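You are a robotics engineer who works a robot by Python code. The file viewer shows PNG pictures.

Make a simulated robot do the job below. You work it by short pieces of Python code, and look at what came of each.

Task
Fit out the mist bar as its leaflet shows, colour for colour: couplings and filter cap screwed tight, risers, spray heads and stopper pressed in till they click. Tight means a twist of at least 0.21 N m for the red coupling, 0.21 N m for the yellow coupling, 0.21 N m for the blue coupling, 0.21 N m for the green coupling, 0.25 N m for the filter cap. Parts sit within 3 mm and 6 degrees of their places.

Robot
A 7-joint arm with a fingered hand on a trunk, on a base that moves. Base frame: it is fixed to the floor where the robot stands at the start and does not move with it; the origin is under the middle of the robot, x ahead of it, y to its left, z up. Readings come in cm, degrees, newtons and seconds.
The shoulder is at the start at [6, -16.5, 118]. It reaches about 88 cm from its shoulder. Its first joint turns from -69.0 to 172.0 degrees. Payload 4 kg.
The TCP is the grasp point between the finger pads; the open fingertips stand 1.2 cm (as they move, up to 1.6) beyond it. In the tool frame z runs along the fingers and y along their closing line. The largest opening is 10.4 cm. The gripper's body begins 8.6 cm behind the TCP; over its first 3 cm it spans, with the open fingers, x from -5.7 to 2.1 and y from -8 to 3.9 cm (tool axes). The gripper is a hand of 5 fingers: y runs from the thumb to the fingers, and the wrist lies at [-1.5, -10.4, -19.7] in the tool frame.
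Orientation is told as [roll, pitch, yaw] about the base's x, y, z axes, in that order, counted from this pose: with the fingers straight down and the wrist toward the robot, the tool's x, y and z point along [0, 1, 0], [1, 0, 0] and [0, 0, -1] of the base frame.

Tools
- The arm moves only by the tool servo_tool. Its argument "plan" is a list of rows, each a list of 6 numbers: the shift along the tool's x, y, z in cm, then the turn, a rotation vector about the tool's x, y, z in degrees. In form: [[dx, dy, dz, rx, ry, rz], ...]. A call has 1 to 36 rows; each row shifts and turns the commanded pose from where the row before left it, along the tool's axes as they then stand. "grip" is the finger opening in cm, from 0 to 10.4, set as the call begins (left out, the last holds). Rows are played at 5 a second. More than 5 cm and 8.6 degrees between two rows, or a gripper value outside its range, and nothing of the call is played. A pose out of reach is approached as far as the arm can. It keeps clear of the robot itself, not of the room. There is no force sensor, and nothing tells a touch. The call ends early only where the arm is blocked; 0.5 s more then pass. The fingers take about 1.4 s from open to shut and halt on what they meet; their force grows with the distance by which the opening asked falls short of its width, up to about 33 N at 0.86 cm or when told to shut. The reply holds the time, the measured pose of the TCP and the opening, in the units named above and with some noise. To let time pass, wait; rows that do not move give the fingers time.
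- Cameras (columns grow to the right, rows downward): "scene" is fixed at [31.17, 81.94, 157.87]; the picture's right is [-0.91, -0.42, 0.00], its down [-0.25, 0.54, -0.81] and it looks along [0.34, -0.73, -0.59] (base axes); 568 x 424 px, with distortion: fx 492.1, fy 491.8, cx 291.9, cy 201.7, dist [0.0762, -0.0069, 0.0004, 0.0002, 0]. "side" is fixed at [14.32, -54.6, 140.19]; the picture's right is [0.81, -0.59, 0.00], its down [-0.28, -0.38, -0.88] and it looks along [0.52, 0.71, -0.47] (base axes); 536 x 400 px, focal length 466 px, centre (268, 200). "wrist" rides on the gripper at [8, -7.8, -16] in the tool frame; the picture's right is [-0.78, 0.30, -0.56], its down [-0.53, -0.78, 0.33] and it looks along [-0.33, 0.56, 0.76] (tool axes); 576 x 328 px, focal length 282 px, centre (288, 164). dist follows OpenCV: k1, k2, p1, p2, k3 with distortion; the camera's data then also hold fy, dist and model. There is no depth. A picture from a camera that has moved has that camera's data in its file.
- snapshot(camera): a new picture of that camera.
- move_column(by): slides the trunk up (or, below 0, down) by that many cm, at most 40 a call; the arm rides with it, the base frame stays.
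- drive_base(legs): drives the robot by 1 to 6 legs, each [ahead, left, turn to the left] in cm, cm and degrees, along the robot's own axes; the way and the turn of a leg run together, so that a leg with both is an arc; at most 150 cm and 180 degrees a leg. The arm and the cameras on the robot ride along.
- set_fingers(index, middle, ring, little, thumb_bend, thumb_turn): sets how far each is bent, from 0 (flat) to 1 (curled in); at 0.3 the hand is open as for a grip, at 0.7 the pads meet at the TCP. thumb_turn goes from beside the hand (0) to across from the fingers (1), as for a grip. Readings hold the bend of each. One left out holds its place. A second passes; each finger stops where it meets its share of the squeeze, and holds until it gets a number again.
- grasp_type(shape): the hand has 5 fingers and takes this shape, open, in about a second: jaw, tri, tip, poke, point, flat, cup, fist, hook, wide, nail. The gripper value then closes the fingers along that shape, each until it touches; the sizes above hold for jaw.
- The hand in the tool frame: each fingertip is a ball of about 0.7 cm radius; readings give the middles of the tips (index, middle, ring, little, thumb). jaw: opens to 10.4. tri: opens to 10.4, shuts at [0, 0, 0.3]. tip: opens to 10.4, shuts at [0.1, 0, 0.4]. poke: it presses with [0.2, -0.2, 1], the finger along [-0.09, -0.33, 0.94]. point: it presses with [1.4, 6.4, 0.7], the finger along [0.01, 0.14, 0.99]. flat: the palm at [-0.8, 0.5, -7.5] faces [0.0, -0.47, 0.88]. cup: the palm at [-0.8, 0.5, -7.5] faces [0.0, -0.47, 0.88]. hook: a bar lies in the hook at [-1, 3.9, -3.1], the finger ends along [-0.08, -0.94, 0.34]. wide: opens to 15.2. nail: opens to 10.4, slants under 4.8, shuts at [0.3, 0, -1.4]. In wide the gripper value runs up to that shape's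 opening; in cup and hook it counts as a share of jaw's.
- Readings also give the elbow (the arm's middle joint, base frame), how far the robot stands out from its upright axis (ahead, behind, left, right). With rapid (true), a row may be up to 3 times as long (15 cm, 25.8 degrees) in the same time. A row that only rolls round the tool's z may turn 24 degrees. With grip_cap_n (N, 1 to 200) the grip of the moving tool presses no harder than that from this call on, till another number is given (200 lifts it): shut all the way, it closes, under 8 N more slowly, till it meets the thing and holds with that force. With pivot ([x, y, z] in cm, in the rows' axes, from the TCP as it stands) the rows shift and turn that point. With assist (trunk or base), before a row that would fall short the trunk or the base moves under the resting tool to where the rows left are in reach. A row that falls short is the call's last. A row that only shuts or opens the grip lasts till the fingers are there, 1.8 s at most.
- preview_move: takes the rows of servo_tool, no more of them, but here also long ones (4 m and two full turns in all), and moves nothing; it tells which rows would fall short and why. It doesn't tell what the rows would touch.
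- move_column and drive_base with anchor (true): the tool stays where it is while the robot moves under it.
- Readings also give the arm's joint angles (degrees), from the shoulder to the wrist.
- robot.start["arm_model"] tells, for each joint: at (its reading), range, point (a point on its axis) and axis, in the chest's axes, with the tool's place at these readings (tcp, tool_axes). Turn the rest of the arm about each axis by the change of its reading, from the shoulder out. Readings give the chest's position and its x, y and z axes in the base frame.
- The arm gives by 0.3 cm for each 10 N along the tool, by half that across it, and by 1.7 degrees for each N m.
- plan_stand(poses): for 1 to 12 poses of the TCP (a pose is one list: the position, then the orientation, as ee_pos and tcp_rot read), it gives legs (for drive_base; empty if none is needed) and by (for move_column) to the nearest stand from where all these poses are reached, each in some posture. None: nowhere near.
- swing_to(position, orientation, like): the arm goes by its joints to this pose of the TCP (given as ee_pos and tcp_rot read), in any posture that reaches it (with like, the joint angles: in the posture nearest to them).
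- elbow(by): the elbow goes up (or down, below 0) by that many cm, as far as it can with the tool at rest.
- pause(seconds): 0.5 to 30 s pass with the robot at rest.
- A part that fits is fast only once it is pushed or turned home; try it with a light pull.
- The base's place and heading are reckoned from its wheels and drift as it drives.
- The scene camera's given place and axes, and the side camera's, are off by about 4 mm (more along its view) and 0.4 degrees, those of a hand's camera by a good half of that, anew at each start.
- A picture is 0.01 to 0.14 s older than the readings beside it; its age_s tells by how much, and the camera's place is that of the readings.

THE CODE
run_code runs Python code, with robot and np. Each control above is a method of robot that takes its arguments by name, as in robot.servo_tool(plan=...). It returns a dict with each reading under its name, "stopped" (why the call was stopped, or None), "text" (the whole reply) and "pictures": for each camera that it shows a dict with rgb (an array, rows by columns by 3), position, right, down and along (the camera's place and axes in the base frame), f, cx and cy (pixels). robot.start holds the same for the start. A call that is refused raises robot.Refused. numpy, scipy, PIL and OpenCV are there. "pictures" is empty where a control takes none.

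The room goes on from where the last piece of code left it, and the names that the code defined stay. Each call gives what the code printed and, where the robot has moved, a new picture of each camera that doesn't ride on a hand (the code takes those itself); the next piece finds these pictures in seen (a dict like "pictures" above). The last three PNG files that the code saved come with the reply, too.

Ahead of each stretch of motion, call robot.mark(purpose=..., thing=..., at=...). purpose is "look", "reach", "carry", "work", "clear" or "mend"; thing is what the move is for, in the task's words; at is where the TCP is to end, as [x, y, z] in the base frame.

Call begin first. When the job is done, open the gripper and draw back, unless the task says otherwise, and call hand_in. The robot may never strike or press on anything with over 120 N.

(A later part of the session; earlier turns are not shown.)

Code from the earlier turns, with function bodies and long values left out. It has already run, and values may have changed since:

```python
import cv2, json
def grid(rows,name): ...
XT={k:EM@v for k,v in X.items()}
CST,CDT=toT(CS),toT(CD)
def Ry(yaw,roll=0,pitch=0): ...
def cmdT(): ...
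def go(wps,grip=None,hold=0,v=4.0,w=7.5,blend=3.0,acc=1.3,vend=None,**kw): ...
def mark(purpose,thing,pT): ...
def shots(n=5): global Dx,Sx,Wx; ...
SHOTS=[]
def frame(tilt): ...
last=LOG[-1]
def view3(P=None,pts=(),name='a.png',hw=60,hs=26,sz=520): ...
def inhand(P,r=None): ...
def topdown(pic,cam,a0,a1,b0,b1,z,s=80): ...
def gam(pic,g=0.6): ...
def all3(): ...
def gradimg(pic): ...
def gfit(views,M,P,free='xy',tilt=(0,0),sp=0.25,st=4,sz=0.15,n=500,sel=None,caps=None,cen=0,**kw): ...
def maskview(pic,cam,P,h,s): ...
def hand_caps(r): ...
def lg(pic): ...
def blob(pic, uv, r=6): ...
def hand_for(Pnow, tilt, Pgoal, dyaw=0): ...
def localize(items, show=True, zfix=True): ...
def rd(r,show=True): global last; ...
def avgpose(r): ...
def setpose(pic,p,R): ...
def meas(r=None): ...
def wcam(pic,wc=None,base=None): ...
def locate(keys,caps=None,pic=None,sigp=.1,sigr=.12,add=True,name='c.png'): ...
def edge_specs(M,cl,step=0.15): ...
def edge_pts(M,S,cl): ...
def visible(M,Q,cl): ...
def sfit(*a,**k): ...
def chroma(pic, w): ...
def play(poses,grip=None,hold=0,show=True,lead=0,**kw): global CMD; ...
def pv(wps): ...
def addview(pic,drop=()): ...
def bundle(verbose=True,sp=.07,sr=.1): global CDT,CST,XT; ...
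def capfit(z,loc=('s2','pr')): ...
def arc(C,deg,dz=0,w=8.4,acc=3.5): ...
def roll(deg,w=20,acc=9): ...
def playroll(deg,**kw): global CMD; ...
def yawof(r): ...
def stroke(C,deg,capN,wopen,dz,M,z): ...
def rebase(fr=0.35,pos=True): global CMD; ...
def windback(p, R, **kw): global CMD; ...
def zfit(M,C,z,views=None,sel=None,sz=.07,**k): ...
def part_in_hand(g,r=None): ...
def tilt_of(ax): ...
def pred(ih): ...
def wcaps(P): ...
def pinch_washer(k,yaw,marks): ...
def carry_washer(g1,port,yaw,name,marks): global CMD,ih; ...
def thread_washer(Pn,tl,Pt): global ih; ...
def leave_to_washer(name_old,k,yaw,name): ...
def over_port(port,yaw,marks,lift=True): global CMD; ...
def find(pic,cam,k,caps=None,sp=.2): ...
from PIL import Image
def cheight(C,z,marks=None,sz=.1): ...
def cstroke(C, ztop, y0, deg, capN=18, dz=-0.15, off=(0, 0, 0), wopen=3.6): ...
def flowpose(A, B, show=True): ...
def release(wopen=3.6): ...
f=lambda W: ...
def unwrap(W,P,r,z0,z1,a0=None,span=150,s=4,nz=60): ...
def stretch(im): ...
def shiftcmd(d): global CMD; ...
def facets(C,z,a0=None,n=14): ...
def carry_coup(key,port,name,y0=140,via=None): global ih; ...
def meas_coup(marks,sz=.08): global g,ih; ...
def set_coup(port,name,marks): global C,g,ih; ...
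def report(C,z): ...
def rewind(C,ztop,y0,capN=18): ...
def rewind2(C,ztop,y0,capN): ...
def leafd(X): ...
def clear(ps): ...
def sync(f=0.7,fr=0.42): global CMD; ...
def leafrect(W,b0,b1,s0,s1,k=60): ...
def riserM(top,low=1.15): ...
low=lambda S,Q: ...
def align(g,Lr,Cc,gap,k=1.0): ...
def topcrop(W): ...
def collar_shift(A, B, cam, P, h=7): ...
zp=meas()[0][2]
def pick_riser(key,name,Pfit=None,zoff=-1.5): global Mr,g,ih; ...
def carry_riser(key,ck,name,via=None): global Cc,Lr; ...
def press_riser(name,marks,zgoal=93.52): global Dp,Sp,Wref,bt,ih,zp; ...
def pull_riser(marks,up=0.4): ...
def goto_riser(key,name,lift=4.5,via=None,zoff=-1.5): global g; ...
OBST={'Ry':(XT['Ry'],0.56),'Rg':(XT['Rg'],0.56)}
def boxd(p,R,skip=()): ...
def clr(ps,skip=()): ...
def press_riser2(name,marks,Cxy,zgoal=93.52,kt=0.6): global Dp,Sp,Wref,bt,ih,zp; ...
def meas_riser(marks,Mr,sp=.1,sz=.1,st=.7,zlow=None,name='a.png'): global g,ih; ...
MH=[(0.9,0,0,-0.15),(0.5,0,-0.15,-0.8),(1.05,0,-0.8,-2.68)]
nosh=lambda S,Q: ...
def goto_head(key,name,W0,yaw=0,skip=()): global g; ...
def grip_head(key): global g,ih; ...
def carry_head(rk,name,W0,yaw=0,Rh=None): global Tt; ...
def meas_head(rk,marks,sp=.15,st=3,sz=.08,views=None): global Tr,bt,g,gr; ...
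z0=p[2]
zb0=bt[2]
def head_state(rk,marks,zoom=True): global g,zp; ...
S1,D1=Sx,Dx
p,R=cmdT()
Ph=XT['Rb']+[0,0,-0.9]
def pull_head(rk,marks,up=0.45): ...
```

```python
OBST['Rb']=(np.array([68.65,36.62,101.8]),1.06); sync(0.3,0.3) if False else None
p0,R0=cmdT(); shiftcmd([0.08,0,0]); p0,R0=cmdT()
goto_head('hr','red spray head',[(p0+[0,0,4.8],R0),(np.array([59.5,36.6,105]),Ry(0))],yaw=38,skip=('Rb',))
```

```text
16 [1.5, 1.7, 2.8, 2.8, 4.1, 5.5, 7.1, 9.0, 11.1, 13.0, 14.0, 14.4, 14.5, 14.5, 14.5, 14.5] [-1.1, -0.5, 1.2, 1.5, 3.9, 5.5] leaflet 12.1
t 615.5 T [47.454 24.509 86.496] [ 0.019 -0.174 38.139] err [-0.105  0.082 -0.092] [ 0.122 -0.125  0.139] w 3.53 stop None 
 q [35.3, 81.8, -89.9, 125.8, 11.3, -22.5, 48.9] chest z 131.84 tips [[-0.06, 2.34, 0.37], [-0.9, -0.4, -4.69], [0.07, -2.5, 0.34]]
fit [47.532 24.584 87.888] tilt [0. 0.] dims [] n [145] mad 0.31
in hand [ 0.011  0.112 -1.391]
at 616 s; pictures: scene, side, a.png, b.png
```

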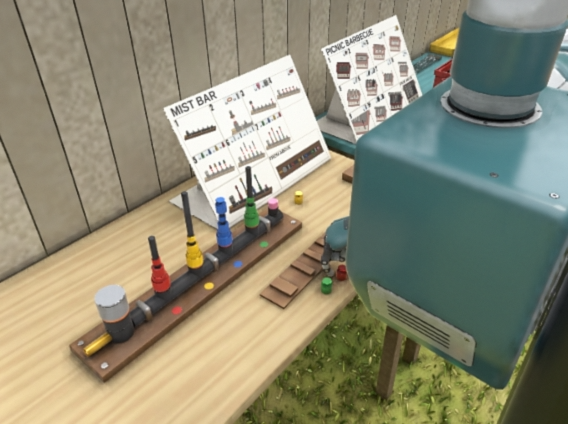

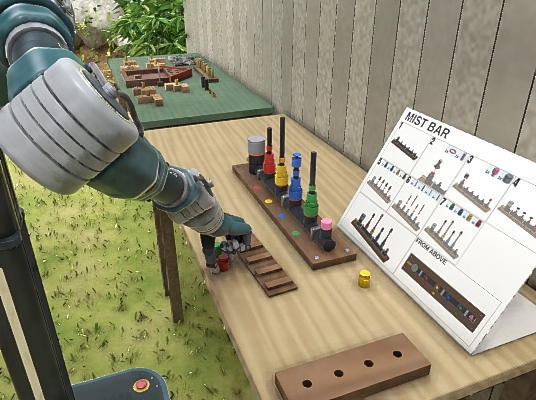

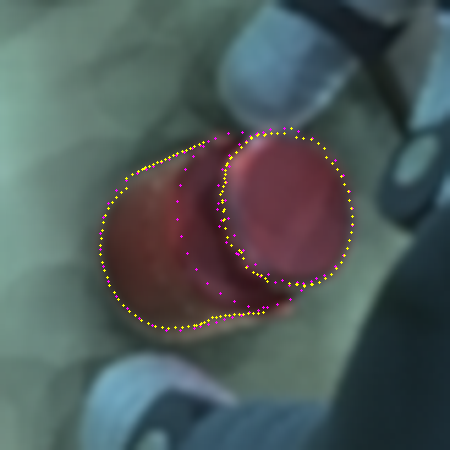

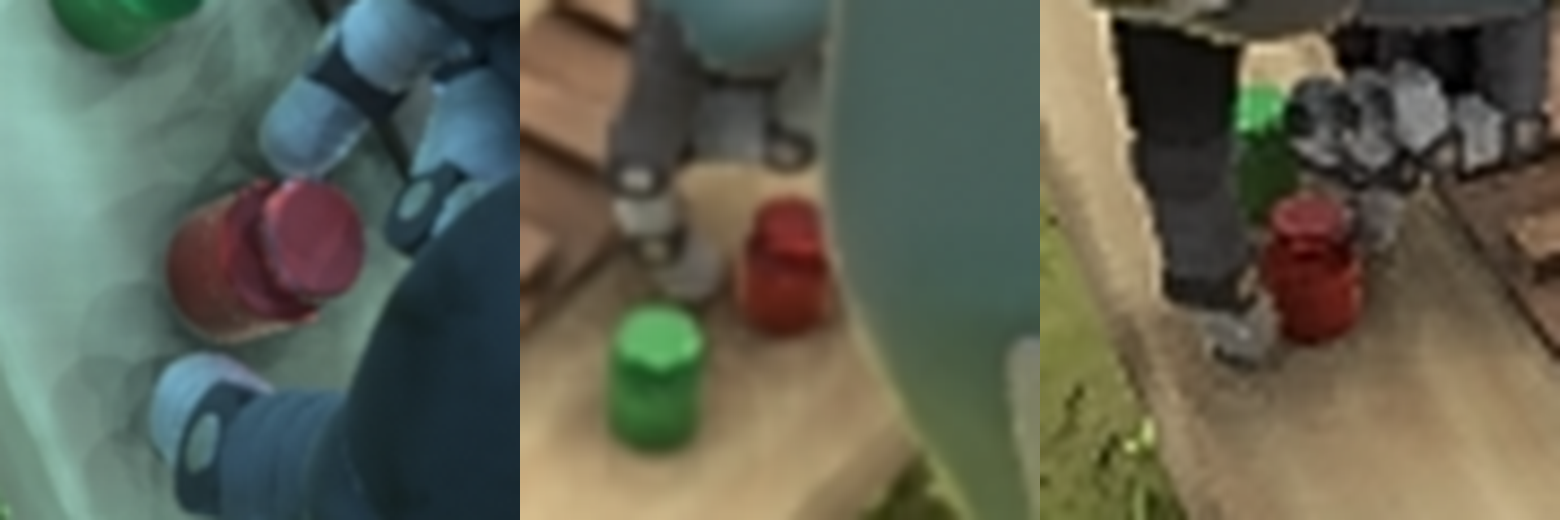

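```python
grip_head('hr')
assert 1.2<last['width']<2.2
p0,R0=cmdT(); ih=(np.array([0.1,0.0,-1.38]),np.array([0,0,-1.]))
carry_head('Rr','red spray head',[(p0+[0.5,0.5,9],R0),(np.array([59.5,52.6,106.8]),Ry(0))])
meas_head('Rr',['dr','dy'])
```

```text
t 616.8 T [47.487 24.495 86.535] [-0.058 -0.175 38.137] err [-0.072  0.068 -0.053] [ 0.062 -0.173  0.137] w 1.91 stop None 
 q [35.3, 81.8, -89.9, 125.9, 11.4, -22.5, 48.8] chest z 131.84 tips [[-0.03, 1.35, 0.33], [-0.97, -0.37, -4.86], [0.07, -1.69, 0.31]]
fit [47.36  24.355 87.886] tilt [ 2.385 -3.001] dims [] n [98, 39] mad 0.27
(array([-0.033, -0.182, -1.352]), array([-0.001, -0.064, -0.998]))
19 [14.5, 14.4, 14.2, 13.7, 12.5, 11.0, 10.0, 9.2, 7.8, 7.4, 6.2, 4.8, 3.6, 2.3, 2.0, 2.0, 1.7, 1.5, 1.5] pressed 1.5399999999999987 leaflet 21.4
t 621.0 T [ 68.675  52.556 104.719] [0.094 0.138 0.07 ] err [ 0.075  0.026 -0.061] [0.094 0.138 0.07 ] w 1.68 stop None 
 q [65.6, 19.4, -75.7, 107.3, 32.6, -94.8, 77.1] chest z 132.02 tips [[-0.04, 1.37, 0.37], [-0.68, -0.12, -5.89], [0.1, -1.72, 0.32]]
located [ 68.641  52.499 104.74 ] [0.064 0.154 0.093] shift [-0.034 -0.057  0.021 -0.03   0.016  0.023] res {'dr': 0.13, 'dy': 0.13}
  minus cmd [ 0.041 -0.031 -0.04 ] [0.064 0.154 0.092]
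fit [ 68.295  52.477 106.294] tilt [ 1.042 -5.15 ] dims [] n [91, 32, 31] mad 0.24
fit [ 68.741  52.516 102.93 ] tilt [1.842 1.738] dims [] n [155, 91, 73] mad 0.25
head bottom [ 68.535  52.525 103.625] riser top [ 68.741  52.516 102.93 ] offset [-0.206  0.009  0.695] (array([-0.02 , -0.35 , -1.553]), array([-0.017, -0.092, -0.996]))
at 621 s; pictures: scene, side, a.png, b.png
```

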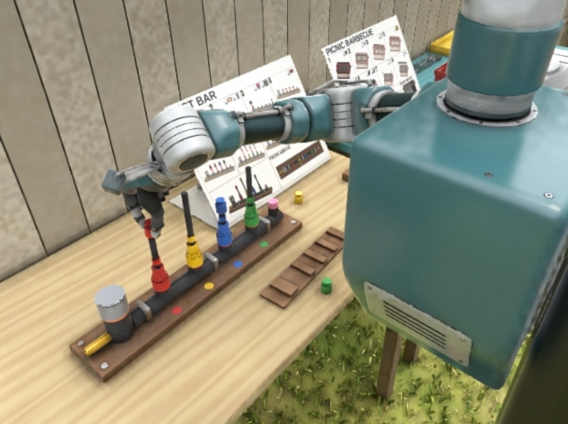

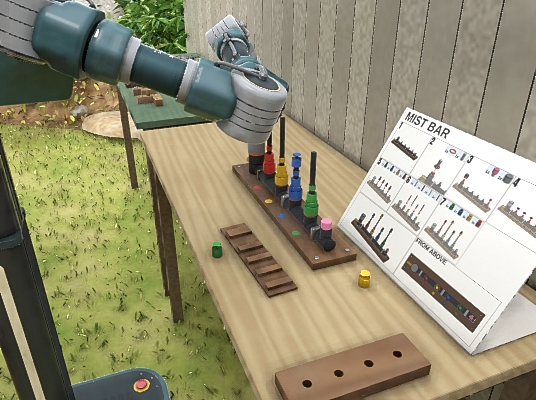

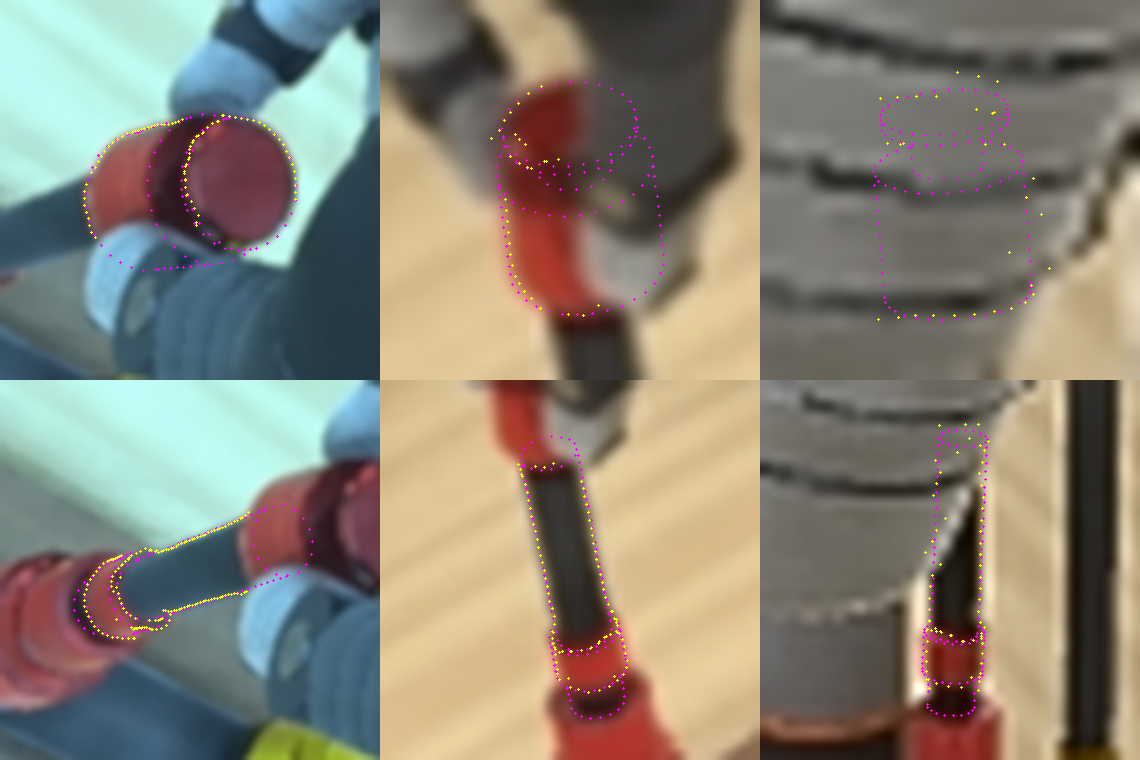

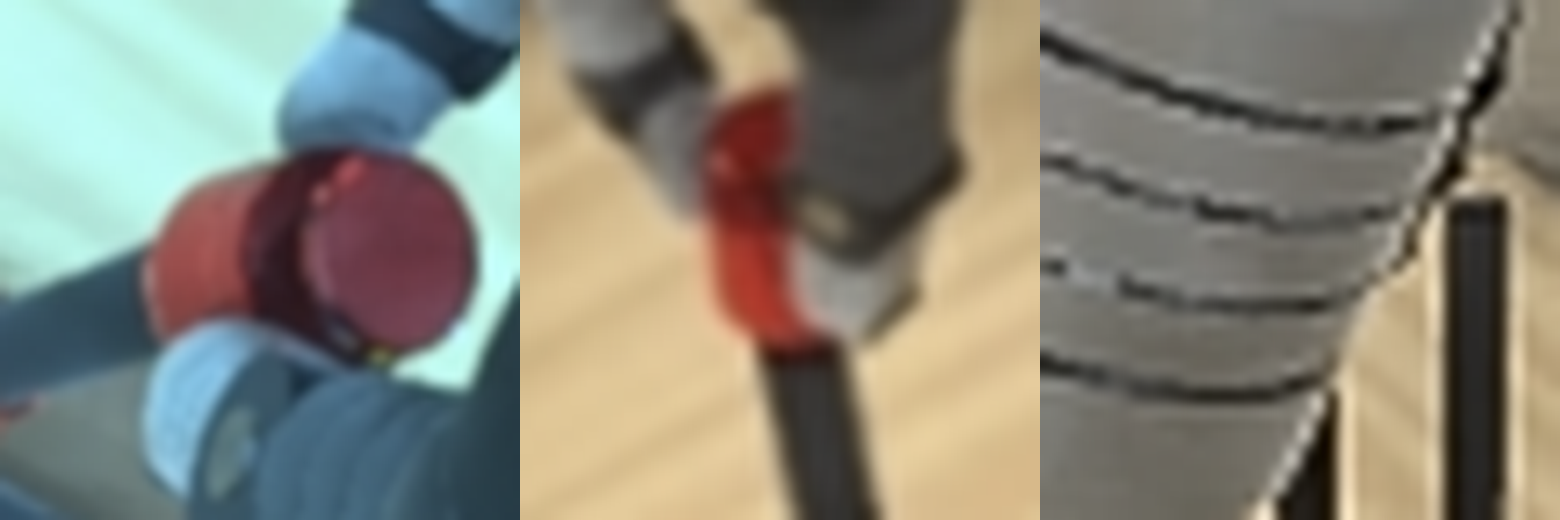

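```python
V=all3()[:2]; P0,t0=pred((np.array([0,-0.2,-1.4]),np.array([0,-0.06,-1.])))
for zs in (.03,.15):
    g=gfit(V,MH,P0,'xyzt',tilt=t0,sp=.12,sz=.05,st=3,cen=-1.6,zsig=zs,sel=nosh,size=380); bt=g['P']+frame(g['tilt'])@[0,0,-2.68]; print(bt,part_in_hand(g))
g1=gfit(V[:1],MH,P0,'xyt',tilt=t0,sp=.12,st=3,cen=-1.6,sel=nosh,size=380); print(g1['P']+frame(g1['tilt'])@[0,0,-2.68],part_in_hand(g1))
M_=riserM(94.2,0.9); caps=hand_caps(last)+[(g['P']+frame(g['tilt'])@[0,0,-0.6],g['P']+frame(g['tilt'])@[0,0,-1.9],1.2)]
gr=gfit(V,M_,XT['Rr'],'xy',sp=.08,n=300,size=380,sel=lambda S,Q:Q[:,2]>M_[2][2]-0.5,caps=caps)
gr2=gfit(V,M_,XT['Rr'],'xy',sp=.08,n=300,size=380,sel=lambda S,Q:Q[:,2]>-3.0,caps=caps)
grid([g['ims']+g1['ims'],gr['ims']+gr2['ims'][:1]],'a.png')
```

```text
fit [ 68.346  52.434 106.224] tilt [ 1.505 -4.554] dims [] n [94, 31] mad 0.24
[ 68.559  52.504 103.554] (array([-0.063, -0.299, -1.484]), array([-0.025, -0.082, -0.996]))
fit [ 68.344  52.436 106.228] tilt [ 1.483 -4.581] dims [] n [94, 31] mad 0.24
[ 68.558  52.505 103.557] (array([-0.061, -0.302, -1.487]), array([-0.025, -0.083, -0.996]))
fit [ 68.393  52.393 106.141] tilt [ 1.856 -4.385] dims [] n [95] mad 0.21
[ 68.598  52.479 103.471] (array([-0.104, -0.252, -1.401]), array([-0.031, -0.079, -0.996]))
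fit [ 68.597  52.659 102.93 ] tilt [0. 0.] dims [] n [165, 94] mad 0.28
fit [ 68.543  52.698 102.93 ] tilt [0. 0.] dims [] n [56, 33] mad 0.17
at 621 s; pictures: a.png
```

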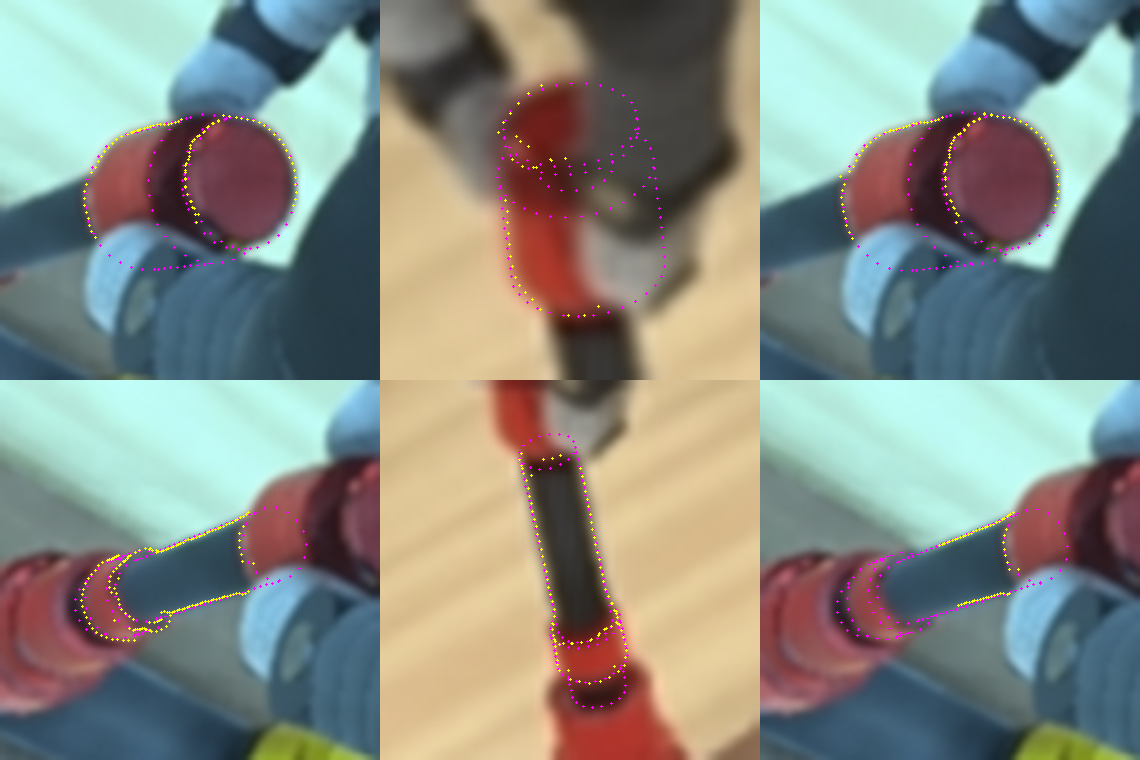

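```python
def start_head(rk,name,Txy,kt=0.85,depth=0.5):
    global ih,z0,zb0
    ih=part_in_hand(g); rebase(); p,R=cmdT(); z0=p[2]; zb0=bt[2]
    D=frame(np.array(g['tilt'])*kt).T; d=np.array([Txy[0]-bt[0],Txy[1]-bt[1],0])*0.85
    p1=bt+D@(p-bt)+d; R1=D@R; gap=bt[2]-XT[rk][2]; mark('work',name,p1-[0,0,gap+1.5])
    go([(p1-[0,0,max(gap-0.35,0.05)],R1),(p1-[0,0,gap+depth],R1)],v=0.45,w=2.2,acc=0.2,blend=0.08,vend=0.15)
def head_state(rk,marks,vi=(0,1,2)):
    global zp,g
    shots(8); locate(marks,name=None); zp=meas()[0][2]; P0,t0=pred(ih)
    g=gfit([all3()[i] for i in vi],MH,P0,'xyzt',tilt=t0,sp=.1,sz=.15,st=2,cen=-1.6,zsig=.2,sel=nosh,size=380); print(part_in_hand(g),'bottom',g['P']+frame(g['tilt'])@[0,0,-2.68])
    print('hand came down %.2f -> depth %.2f if no slip; fit depth %.2f; overtravel %.2f'%(z0-zp,XT[rk][2]-(zb0-(z0-zp)),XT[rk][2]-(g['P'][2]-2.68),zp-cmdT()[0][2]))
    grid([g['ims']],'a.png'); view3(XT[rk]+[0,0,0.2],name='b.png',hw=36,hs=20)
start_head('Rr','red spray head',[68.60,52.64])
head_state('Rr',['dr','dy'],(0,1))
```

```text
t 622.7 T [ 68.762  52.662 103.834] [-1.202  3.983  0.068] err [0.005 0.023 0.23 ] [0.035 0.035 0.077] w 1.69 stop None 
 q [65.6, 18.0, -75.3, 103.6, 35.7, -95.2, 74.8] chest z 131.83 tips [[0.11, 1.37, 0.39], [-0.68, -0.12, -5.89], [0.06, -1.61, 0.33]]
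located [ 68.694  52.682 103.813] [-1.192  4.005  0.093] shift [-0.067  0.02  -0.021  0.01   0.022  0.024] res {'dr': 0.23, 'dy': 0.16}
  minus cmd [-0.063  0.043  0.209] [0.046 0.057 0.101]
fit [ 68.606  52.408 105.12 ] tilt [ 3.865 -2.035] dims [] n [88, 30] mad 0.16
(array([-0.301, -0.18 , -1.292]), array([-0.088, -0.105, -0.991])) bottom [ 68.701  52.589 102.448]
hand came down 0.93 -> depth 0.30 if no slip; fit depth 0.49; overtravel 0.21
at 623 s; pictures: scene, side, a.png, b.png
```

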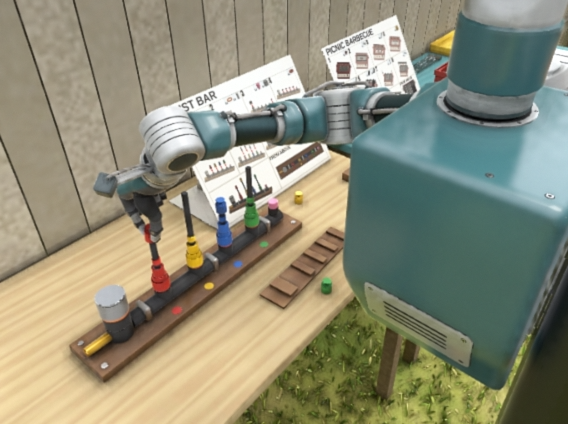

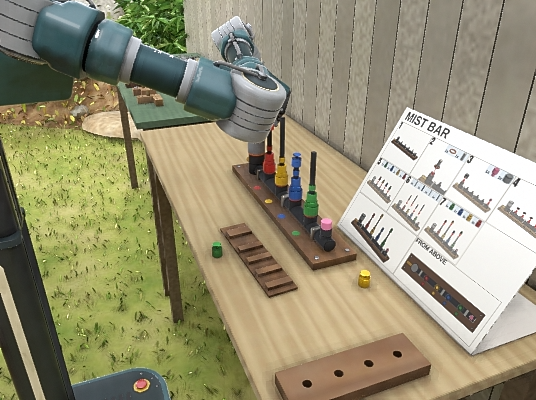

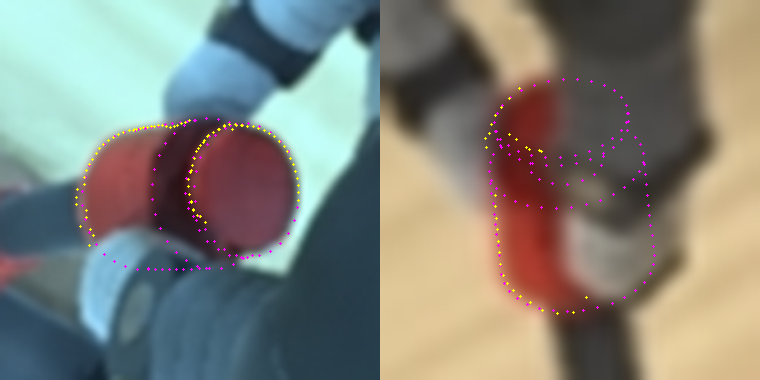

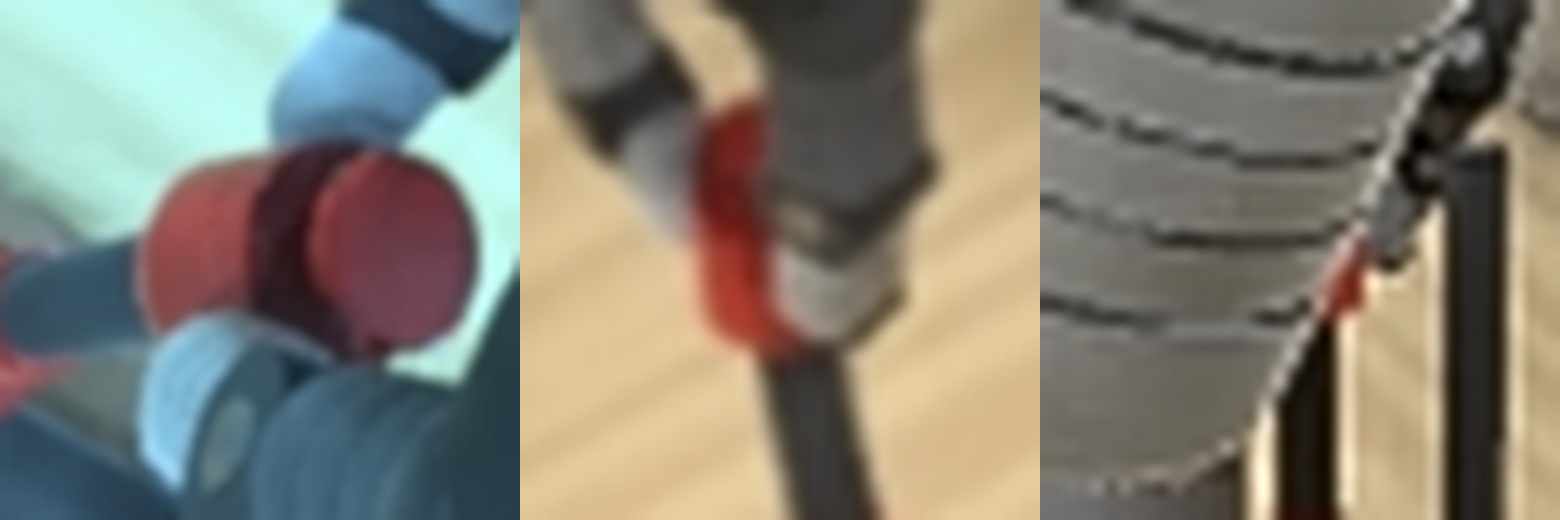

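```python
p,R=cmdT()
go([(p+[0.05,0.16,0.0],R),(p+[0.05,0.16,-0.6],R)],v=0.2,acc=0.12,blend=0.05)
head_state('Rr',['dr','dy'],(0,1))
```

```text
t 623.8 T [ 68.779  52.858 103.366] [-1.058  3.852  0.059] err [-0.028  0.059  0.362] [ 0.179 -0.096  0.059] w 1.56 stop None 
 q [65.7, 17.9, -76.3, 103.0, 35.6, -94.2, 75.4] chest z 132.06 tips [[0.04, 1.24, 0.42], [-0.68, -0.12, -5.89], [0.16, -1.51, 0.18]]
located [ 68.705  52.801 103.393] [-1.089  3.879  0.079] shift [-0.074 -0.058  0.027 -0.031  0.027  0.021] res {'dr': 0.16, 'dy': 0.15}
  minus cmd [-0.102  0.002  0.389] [ 0.148 -0.069  0.08 ]
fit [ 68.66   52.578 104.912] tilt [ 0.071 -0.227] dims [] n [82, 27] mad 0.15
(array([-0.252, -0.149, -1.508]), array([-0.02 , -0.072, -0.997])) bottom [ 68.67   52.581 102.232]
hand came down 1.35 -> depth 0.72 if no slip; fit depth 0.70; overtravel 0.39
at 624 s; pictures: scene, side, a.png, b.png
```

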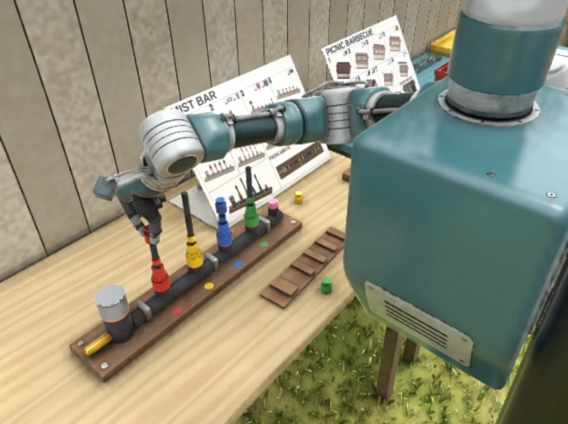

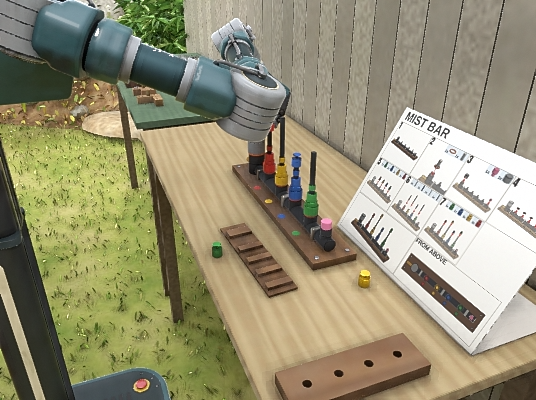

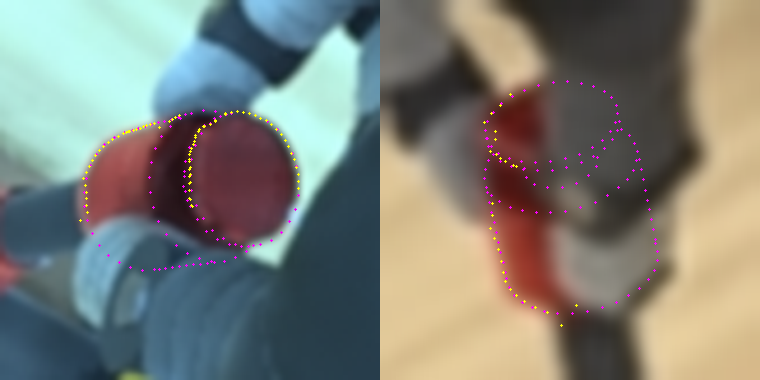

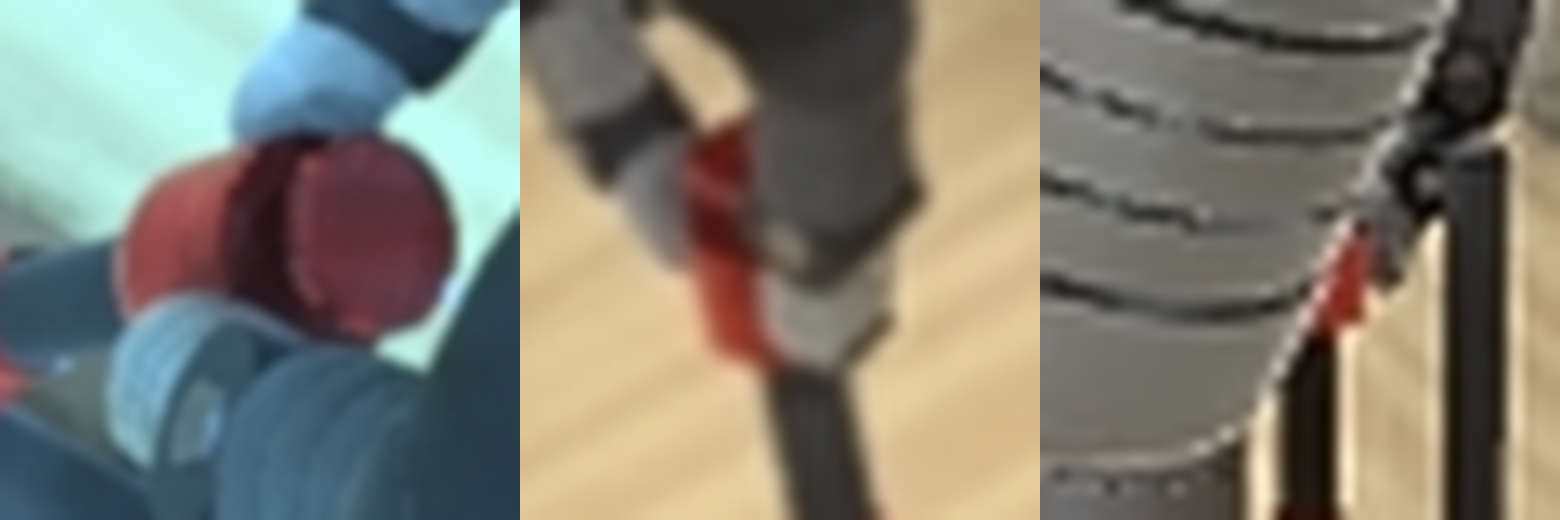

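```python
S1=Sx
p,R=cmdT()
go([(p+[0.0,0.0,-1.05],R)],v=0.25,acc=0.12)
head_state('Rr',['dr','dy'],(0,1))
```

```text
t 625.4 T [ 68.837  52.915 102.629] [-1.018  3.599  0.062] err [0.029 0.116 0.674] [ 0.219 -0.349  0.059] w 1.59 stop None 
 q [64.9, 17.9, -76.8, 102.5, 34.5, -93.3, 75.5] chest z 132.06 tips [[0.03, 1.3, 0.18], [-0.68, -0.12, -5.89], [0.31, -1.45, 0.21]]
located [ 68.768  52.885 102.631] [-1.031  3.622  0.072] shift [-0.068 -0.03   0.002 -0.012  0.023  0.011] res {'dr': 0.11, 'dy': 0.05}
  minus cmd [-0.039  0.086  0.677] [ 0.207 -0.327  0.07 ]
fit [ 68.813  52.648 104.229] tilt [-2.159  2.516] dims [] n [74, 23] mad 0.14
(array([-0.266, -0.057, -1.593]), array([ 0.02 , -0.019, -1.   ])) bottom [ 68.695  52.547 101.553]
hand came down 2.11 -> depth 1.48 if no slip; fit depth 1.38; overtravel 0.68
at 625 s; pictures: scene, side, a.png, b.png
```

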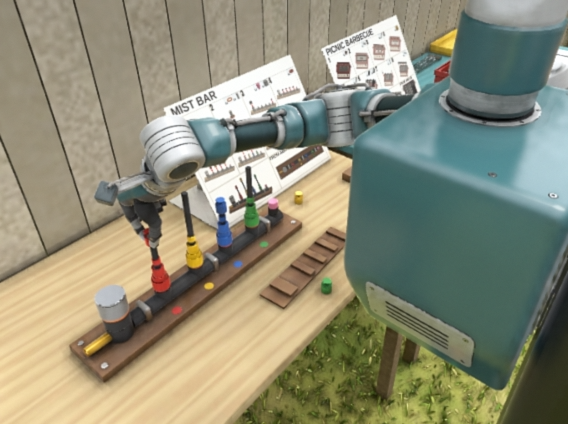

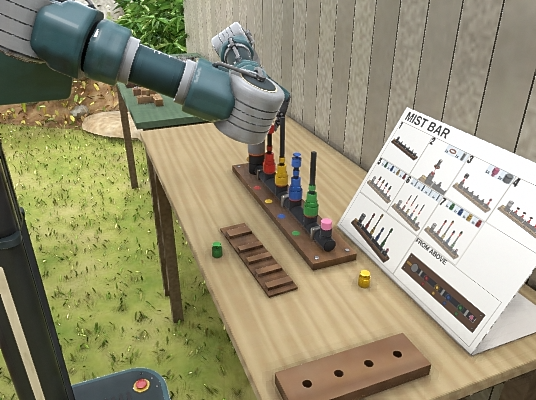

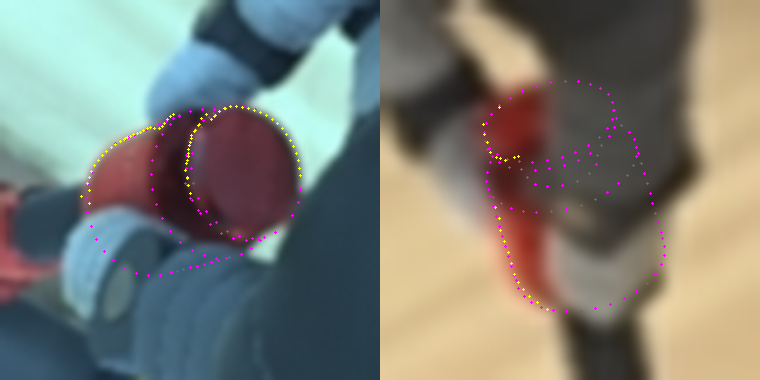

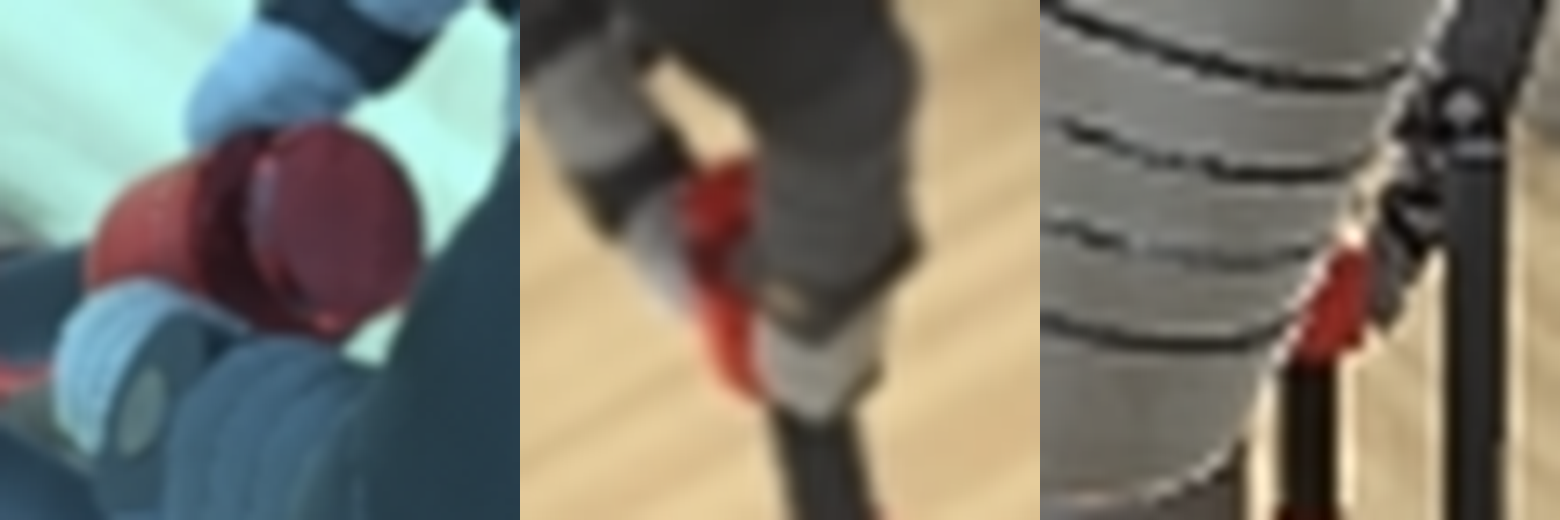

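```python
pull_head('Rr',['dr','dy'],0.42)
```

```text
t 626.4 T [ 68.831  52.955 102.873] [-1.385  4.05  -0.072] err [ 0.024  0.156 -0.178] [-0.147  0.102 -0.05 ] w 1.56 stop None 
 q [65.1, 17.9, -76.4, 102.9, 35.0, -94.1, 75.4] chest z 131.97 tips [[0.03, 1.3, 0.18], [-0.68, -0.12, -5.89], [0.13, -1.49, 0.21]]
located [ 68.749  52.89  102.877] [-1.407  4.076 -0.052] shift [-0.083 -0.065  0.004 -0.022  0.026  0.022] res {'dr': 0.21, 'dy': 0.09}
  minus cmd [-0.059  0.091 -0.174] [-0.169  0.128 -0.028]
head bottom rose (np.float64(0.2800000000000009), np.float32(0.035071526)) (np.float64(-0.35999999999999965), np.float32(0.2678984)) top (np.float64(-0.11999999999999944), np.float32(1.1707283)) hand rose 0.25 of 0.42
at 626 s; pictures: scene, side, b.png
```

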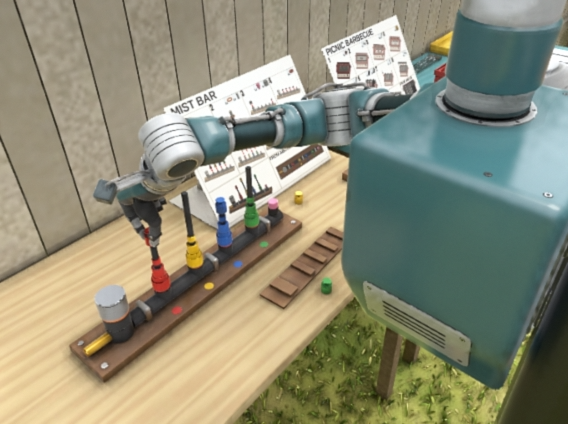

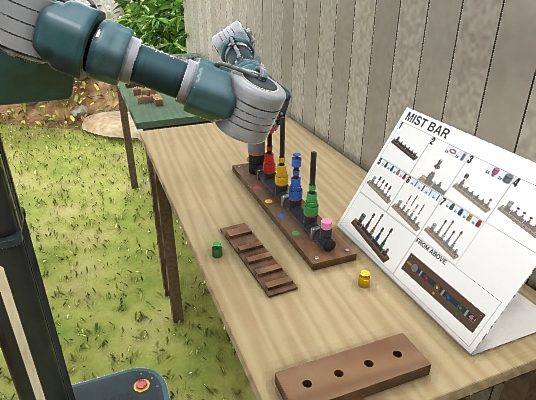

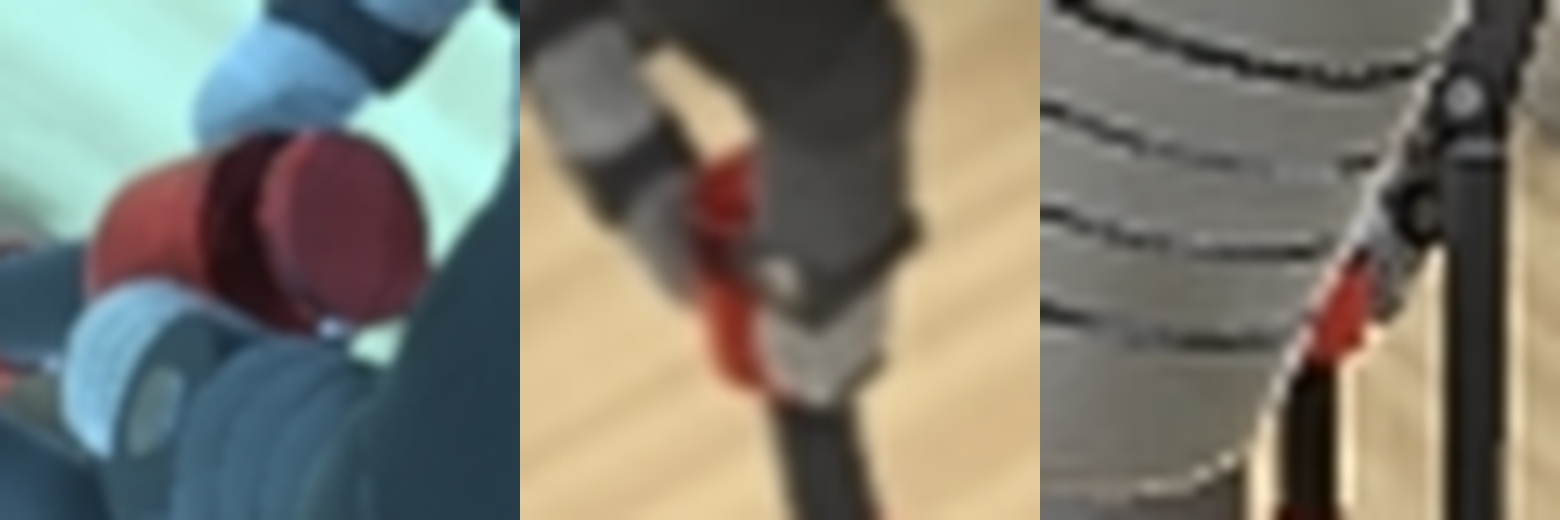

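```python
A_,B_=SHOTS[-2],SHOTS[-1]
def zoom(I,cam,P,h,k=20):
    c=cam.proj(np.array([P]))[0]; x,y=int(round(c[0])),int(round(c[1])); return cv2.resize(I['rgb'][y-h:y+h+1,x-h:x+h+1],None,fx=k,fy=k,interpolation=cv2.INTER_NEAREST)
P=XT['Rr']+[0,0,-1.0]
Image.fromarray(np.vstack([np.hstack([zoom(A_[0],CST,P,9),zoom(B_[0],CST,P,9)]),np.hstack([zoom(A_[1],CDT,P,9),zoom(B_[1],CDT,P,9)])])).save('a.png')
c=CDT.proj(np.array([P]))[0]; x,y=int(round(c[0])),int(round(c[1])); print(c,np.diff(CDT.proj(np.array([P,P+[0,0,1]])),axis=0))
for I in (A_[1],B_[1]): print(np.round((I['fl'][y-3:y+6,x-1:x+4,0]-I['fl'][y-3:y+6,x-1:x+4,1]).T).astype(int))
g=gfit([all3()[0]],MH,g['P'],'xyt',tilt=g['tilt'],sp=.1,st=2,cen=-1.6,sel=nosh,size=380); print(part_in_hand(g))
```

```text
[269.036 130.855] [[ 0.013 -3.879]]
[[ 9 16 24 32 37 30 17  9  7]
 [28 43 54 63 64 48 24 10  5]
 [57 73 83 86 78 55 28 12  7]
 [83 92 95 92 78 52 28 16 13]
 [89 91 90 83 66 43 26 20 20]]
[[  3   4   6  10  14  15  11   7   7]
 [  8  15  24  33  38  34  20   9   6]
 [ 27  42  57  68  69  53  29  13   7]
 [ 60  78  90  94  85  61  34  17  13]
 [ 88  98 101  96  80  54  32  22  20]]
fit [ 68.871  52.501 104.223] tilt [0.441 2.214] dims [] n [82] mad 0.19
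(array([-0.422,  0.027, -1.341]), array([-0.032, -0.032, -0.999]))
at 626 s; pictures: a.png
```

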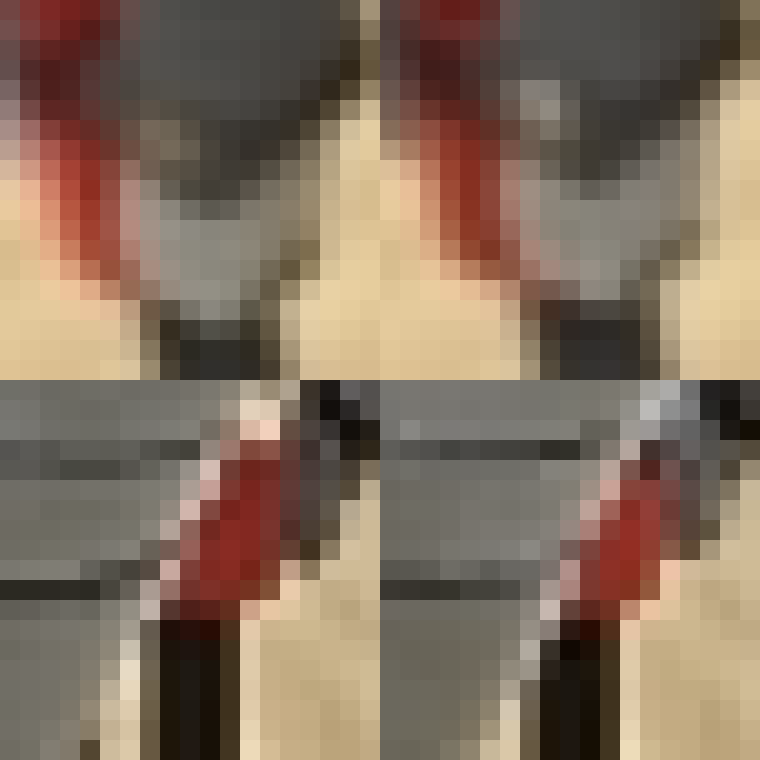

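```python
from scipy.optimize import minimize
cands=[]
o=np.array([76.45,0,85.5]); u_=np.array([14.7,0,26.3]); u_/=np.linalg.norm(u_)
def LP(b,s): X=o+np.asarray(s,float)[...,None]*u_; X[...,1]=b; return X
cor=LP(np.array([25.5,12.5,25.5,12.5]),np.array([3,3,9.3,9.3]))
for i,s in enumerate(SHOTS):
    W_=s[2]; cam=wcam(W_)
    if ((cor-cam.pos)@cam.R[:,2]).min()<3: continue
    uv=cam.proj(cor)
    if uv.min()<2 or uv[:,0].max()>574 or uv[:,1].max()>326: continue
    hm=np.zeros((328,576),np.uint8); cv2.fillPoly(hm,[np.array([(245,200),(275,160),(310,120),(370,100),(400,105),(470,150),(576,225),(576,328),(270,328),(240,260)])],1)
    m=np.zeros((328,576),np.uint8); cv2.fillConvexPoly(m,np.int32(cv2.convexHull(np.float32(uv))),1)
    if (m&hm).sum()>0: continue
    cands.append((int(m.sum()),i,W_['rd']['t']))
cands.sort(reverse=True); print(cands[:10])
Image.fromarray(np.vstack([np.hstack([leafrect(SHOTS[i][2],27,11,1,9.6,45) for _,i,_ in cands[j:j+2]]) for j in (0,2,4)])).save('a.png')
```

```text
[(5963, 105, 498.9), (5827, 104, 485.9), (5796, 107, 514.0), (5685, 103, 472.5), (5609, 102, 459.7), (5523, 106, 512.5), (3480, 97, 440.1), (3407, 96, 426.2), (3339, 95, 413.3), (3282, 94, 400.4)]
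at 626 s; pictures: a.png
```

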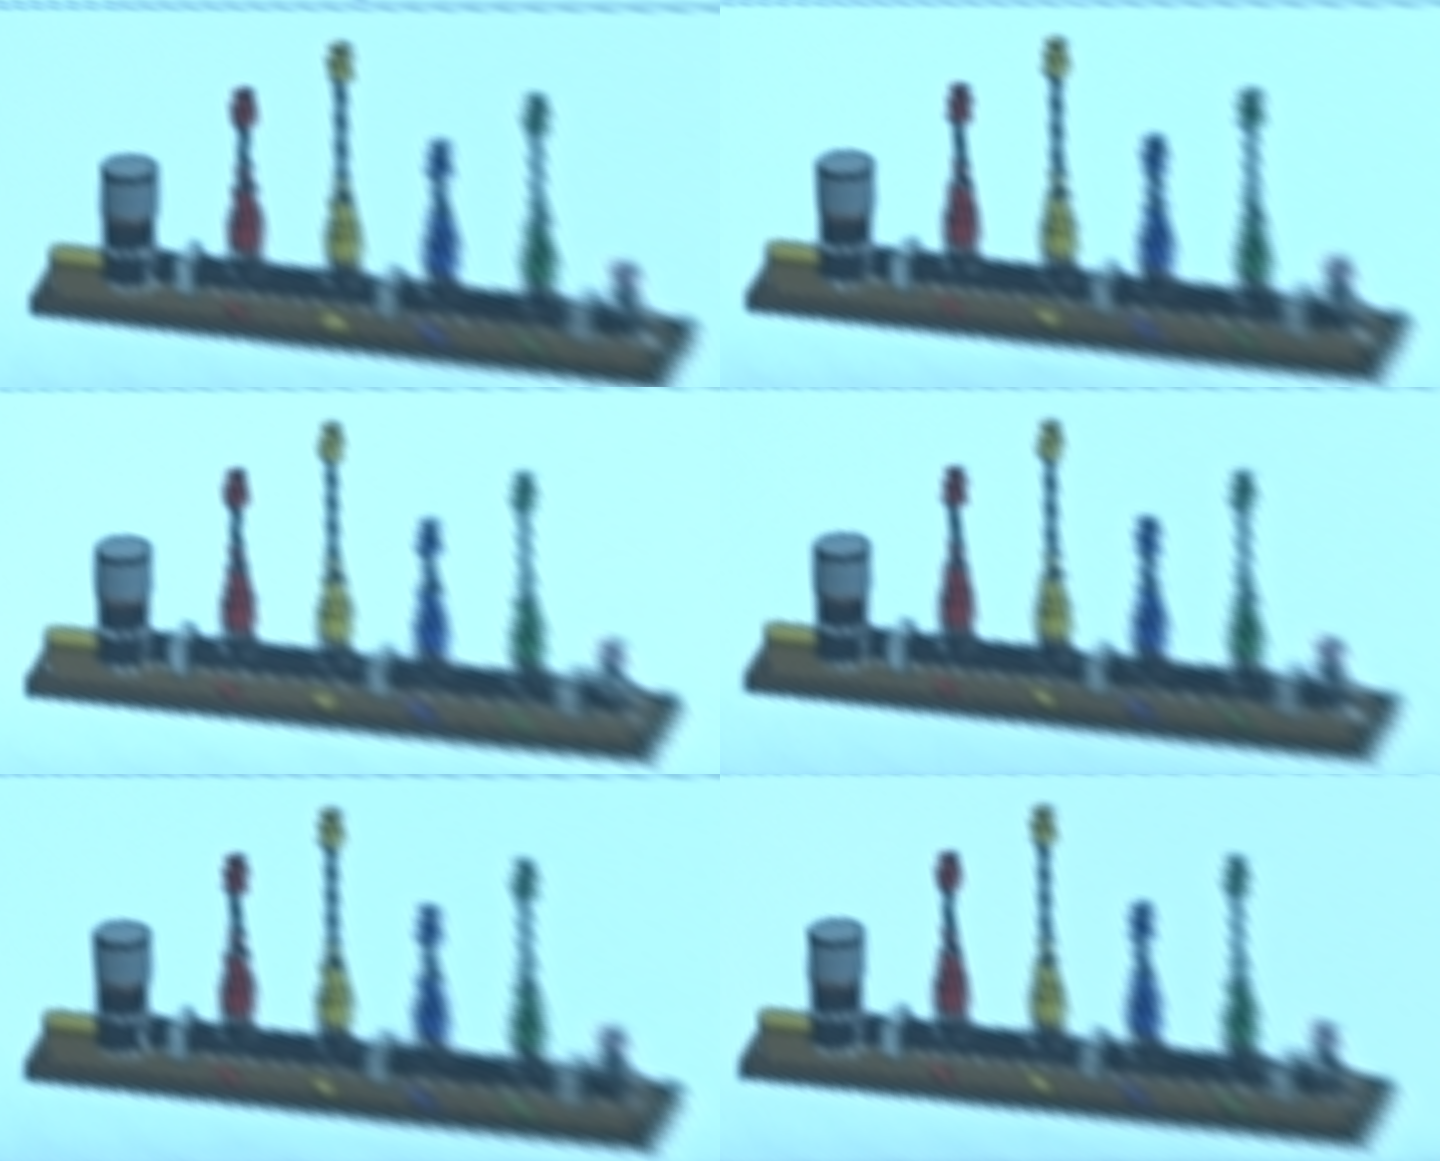

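```python
K=40
R_=[leafrect(SHOTS[i][2],27,10,0.5,10,K).astype(np.float32) for _,i,_ in cands[:6]]
ref=R_[2]; acc=[]
for im in R_:
    Wm=np.eye(2,3,dtype=np.float32); ga=cv2.cvtColor(ref,cv2.COLOR_RGB2GRAY); gb=cv2.cvtColor(im,cv2.COLOR_RGB2GRAY)
    sh,_=cv2.phaseCorrelate(ga-ga.mean(),gb-gb.mean()); Wm[:,2]=sh
    _,Wm=cv2.findTransformECC(ga,gb,Wm,cv2.MOTION_AFFINE,(3,100,1e-6),None,5)
    acc.append(cv2.warpAffine(im,Wm,ga.shape[::-1],flags=cv2.INTER_CUBIC|cv2.WARP_INVERSE_MAP,borderMode=cv2.BORDER_REPLICATE))
AV=np.mean(acc,0); print(AV.shape)
Image.fromarray(np.uint8(np.clip(cv2.resize(AV,None,fx=2.2,fy=2.2,interpolation=cv2.INTER_CUBIC),0,255))).save('a.png')
```

```text
(380, 680, 3)
at 626 s; pictures: a.png
```

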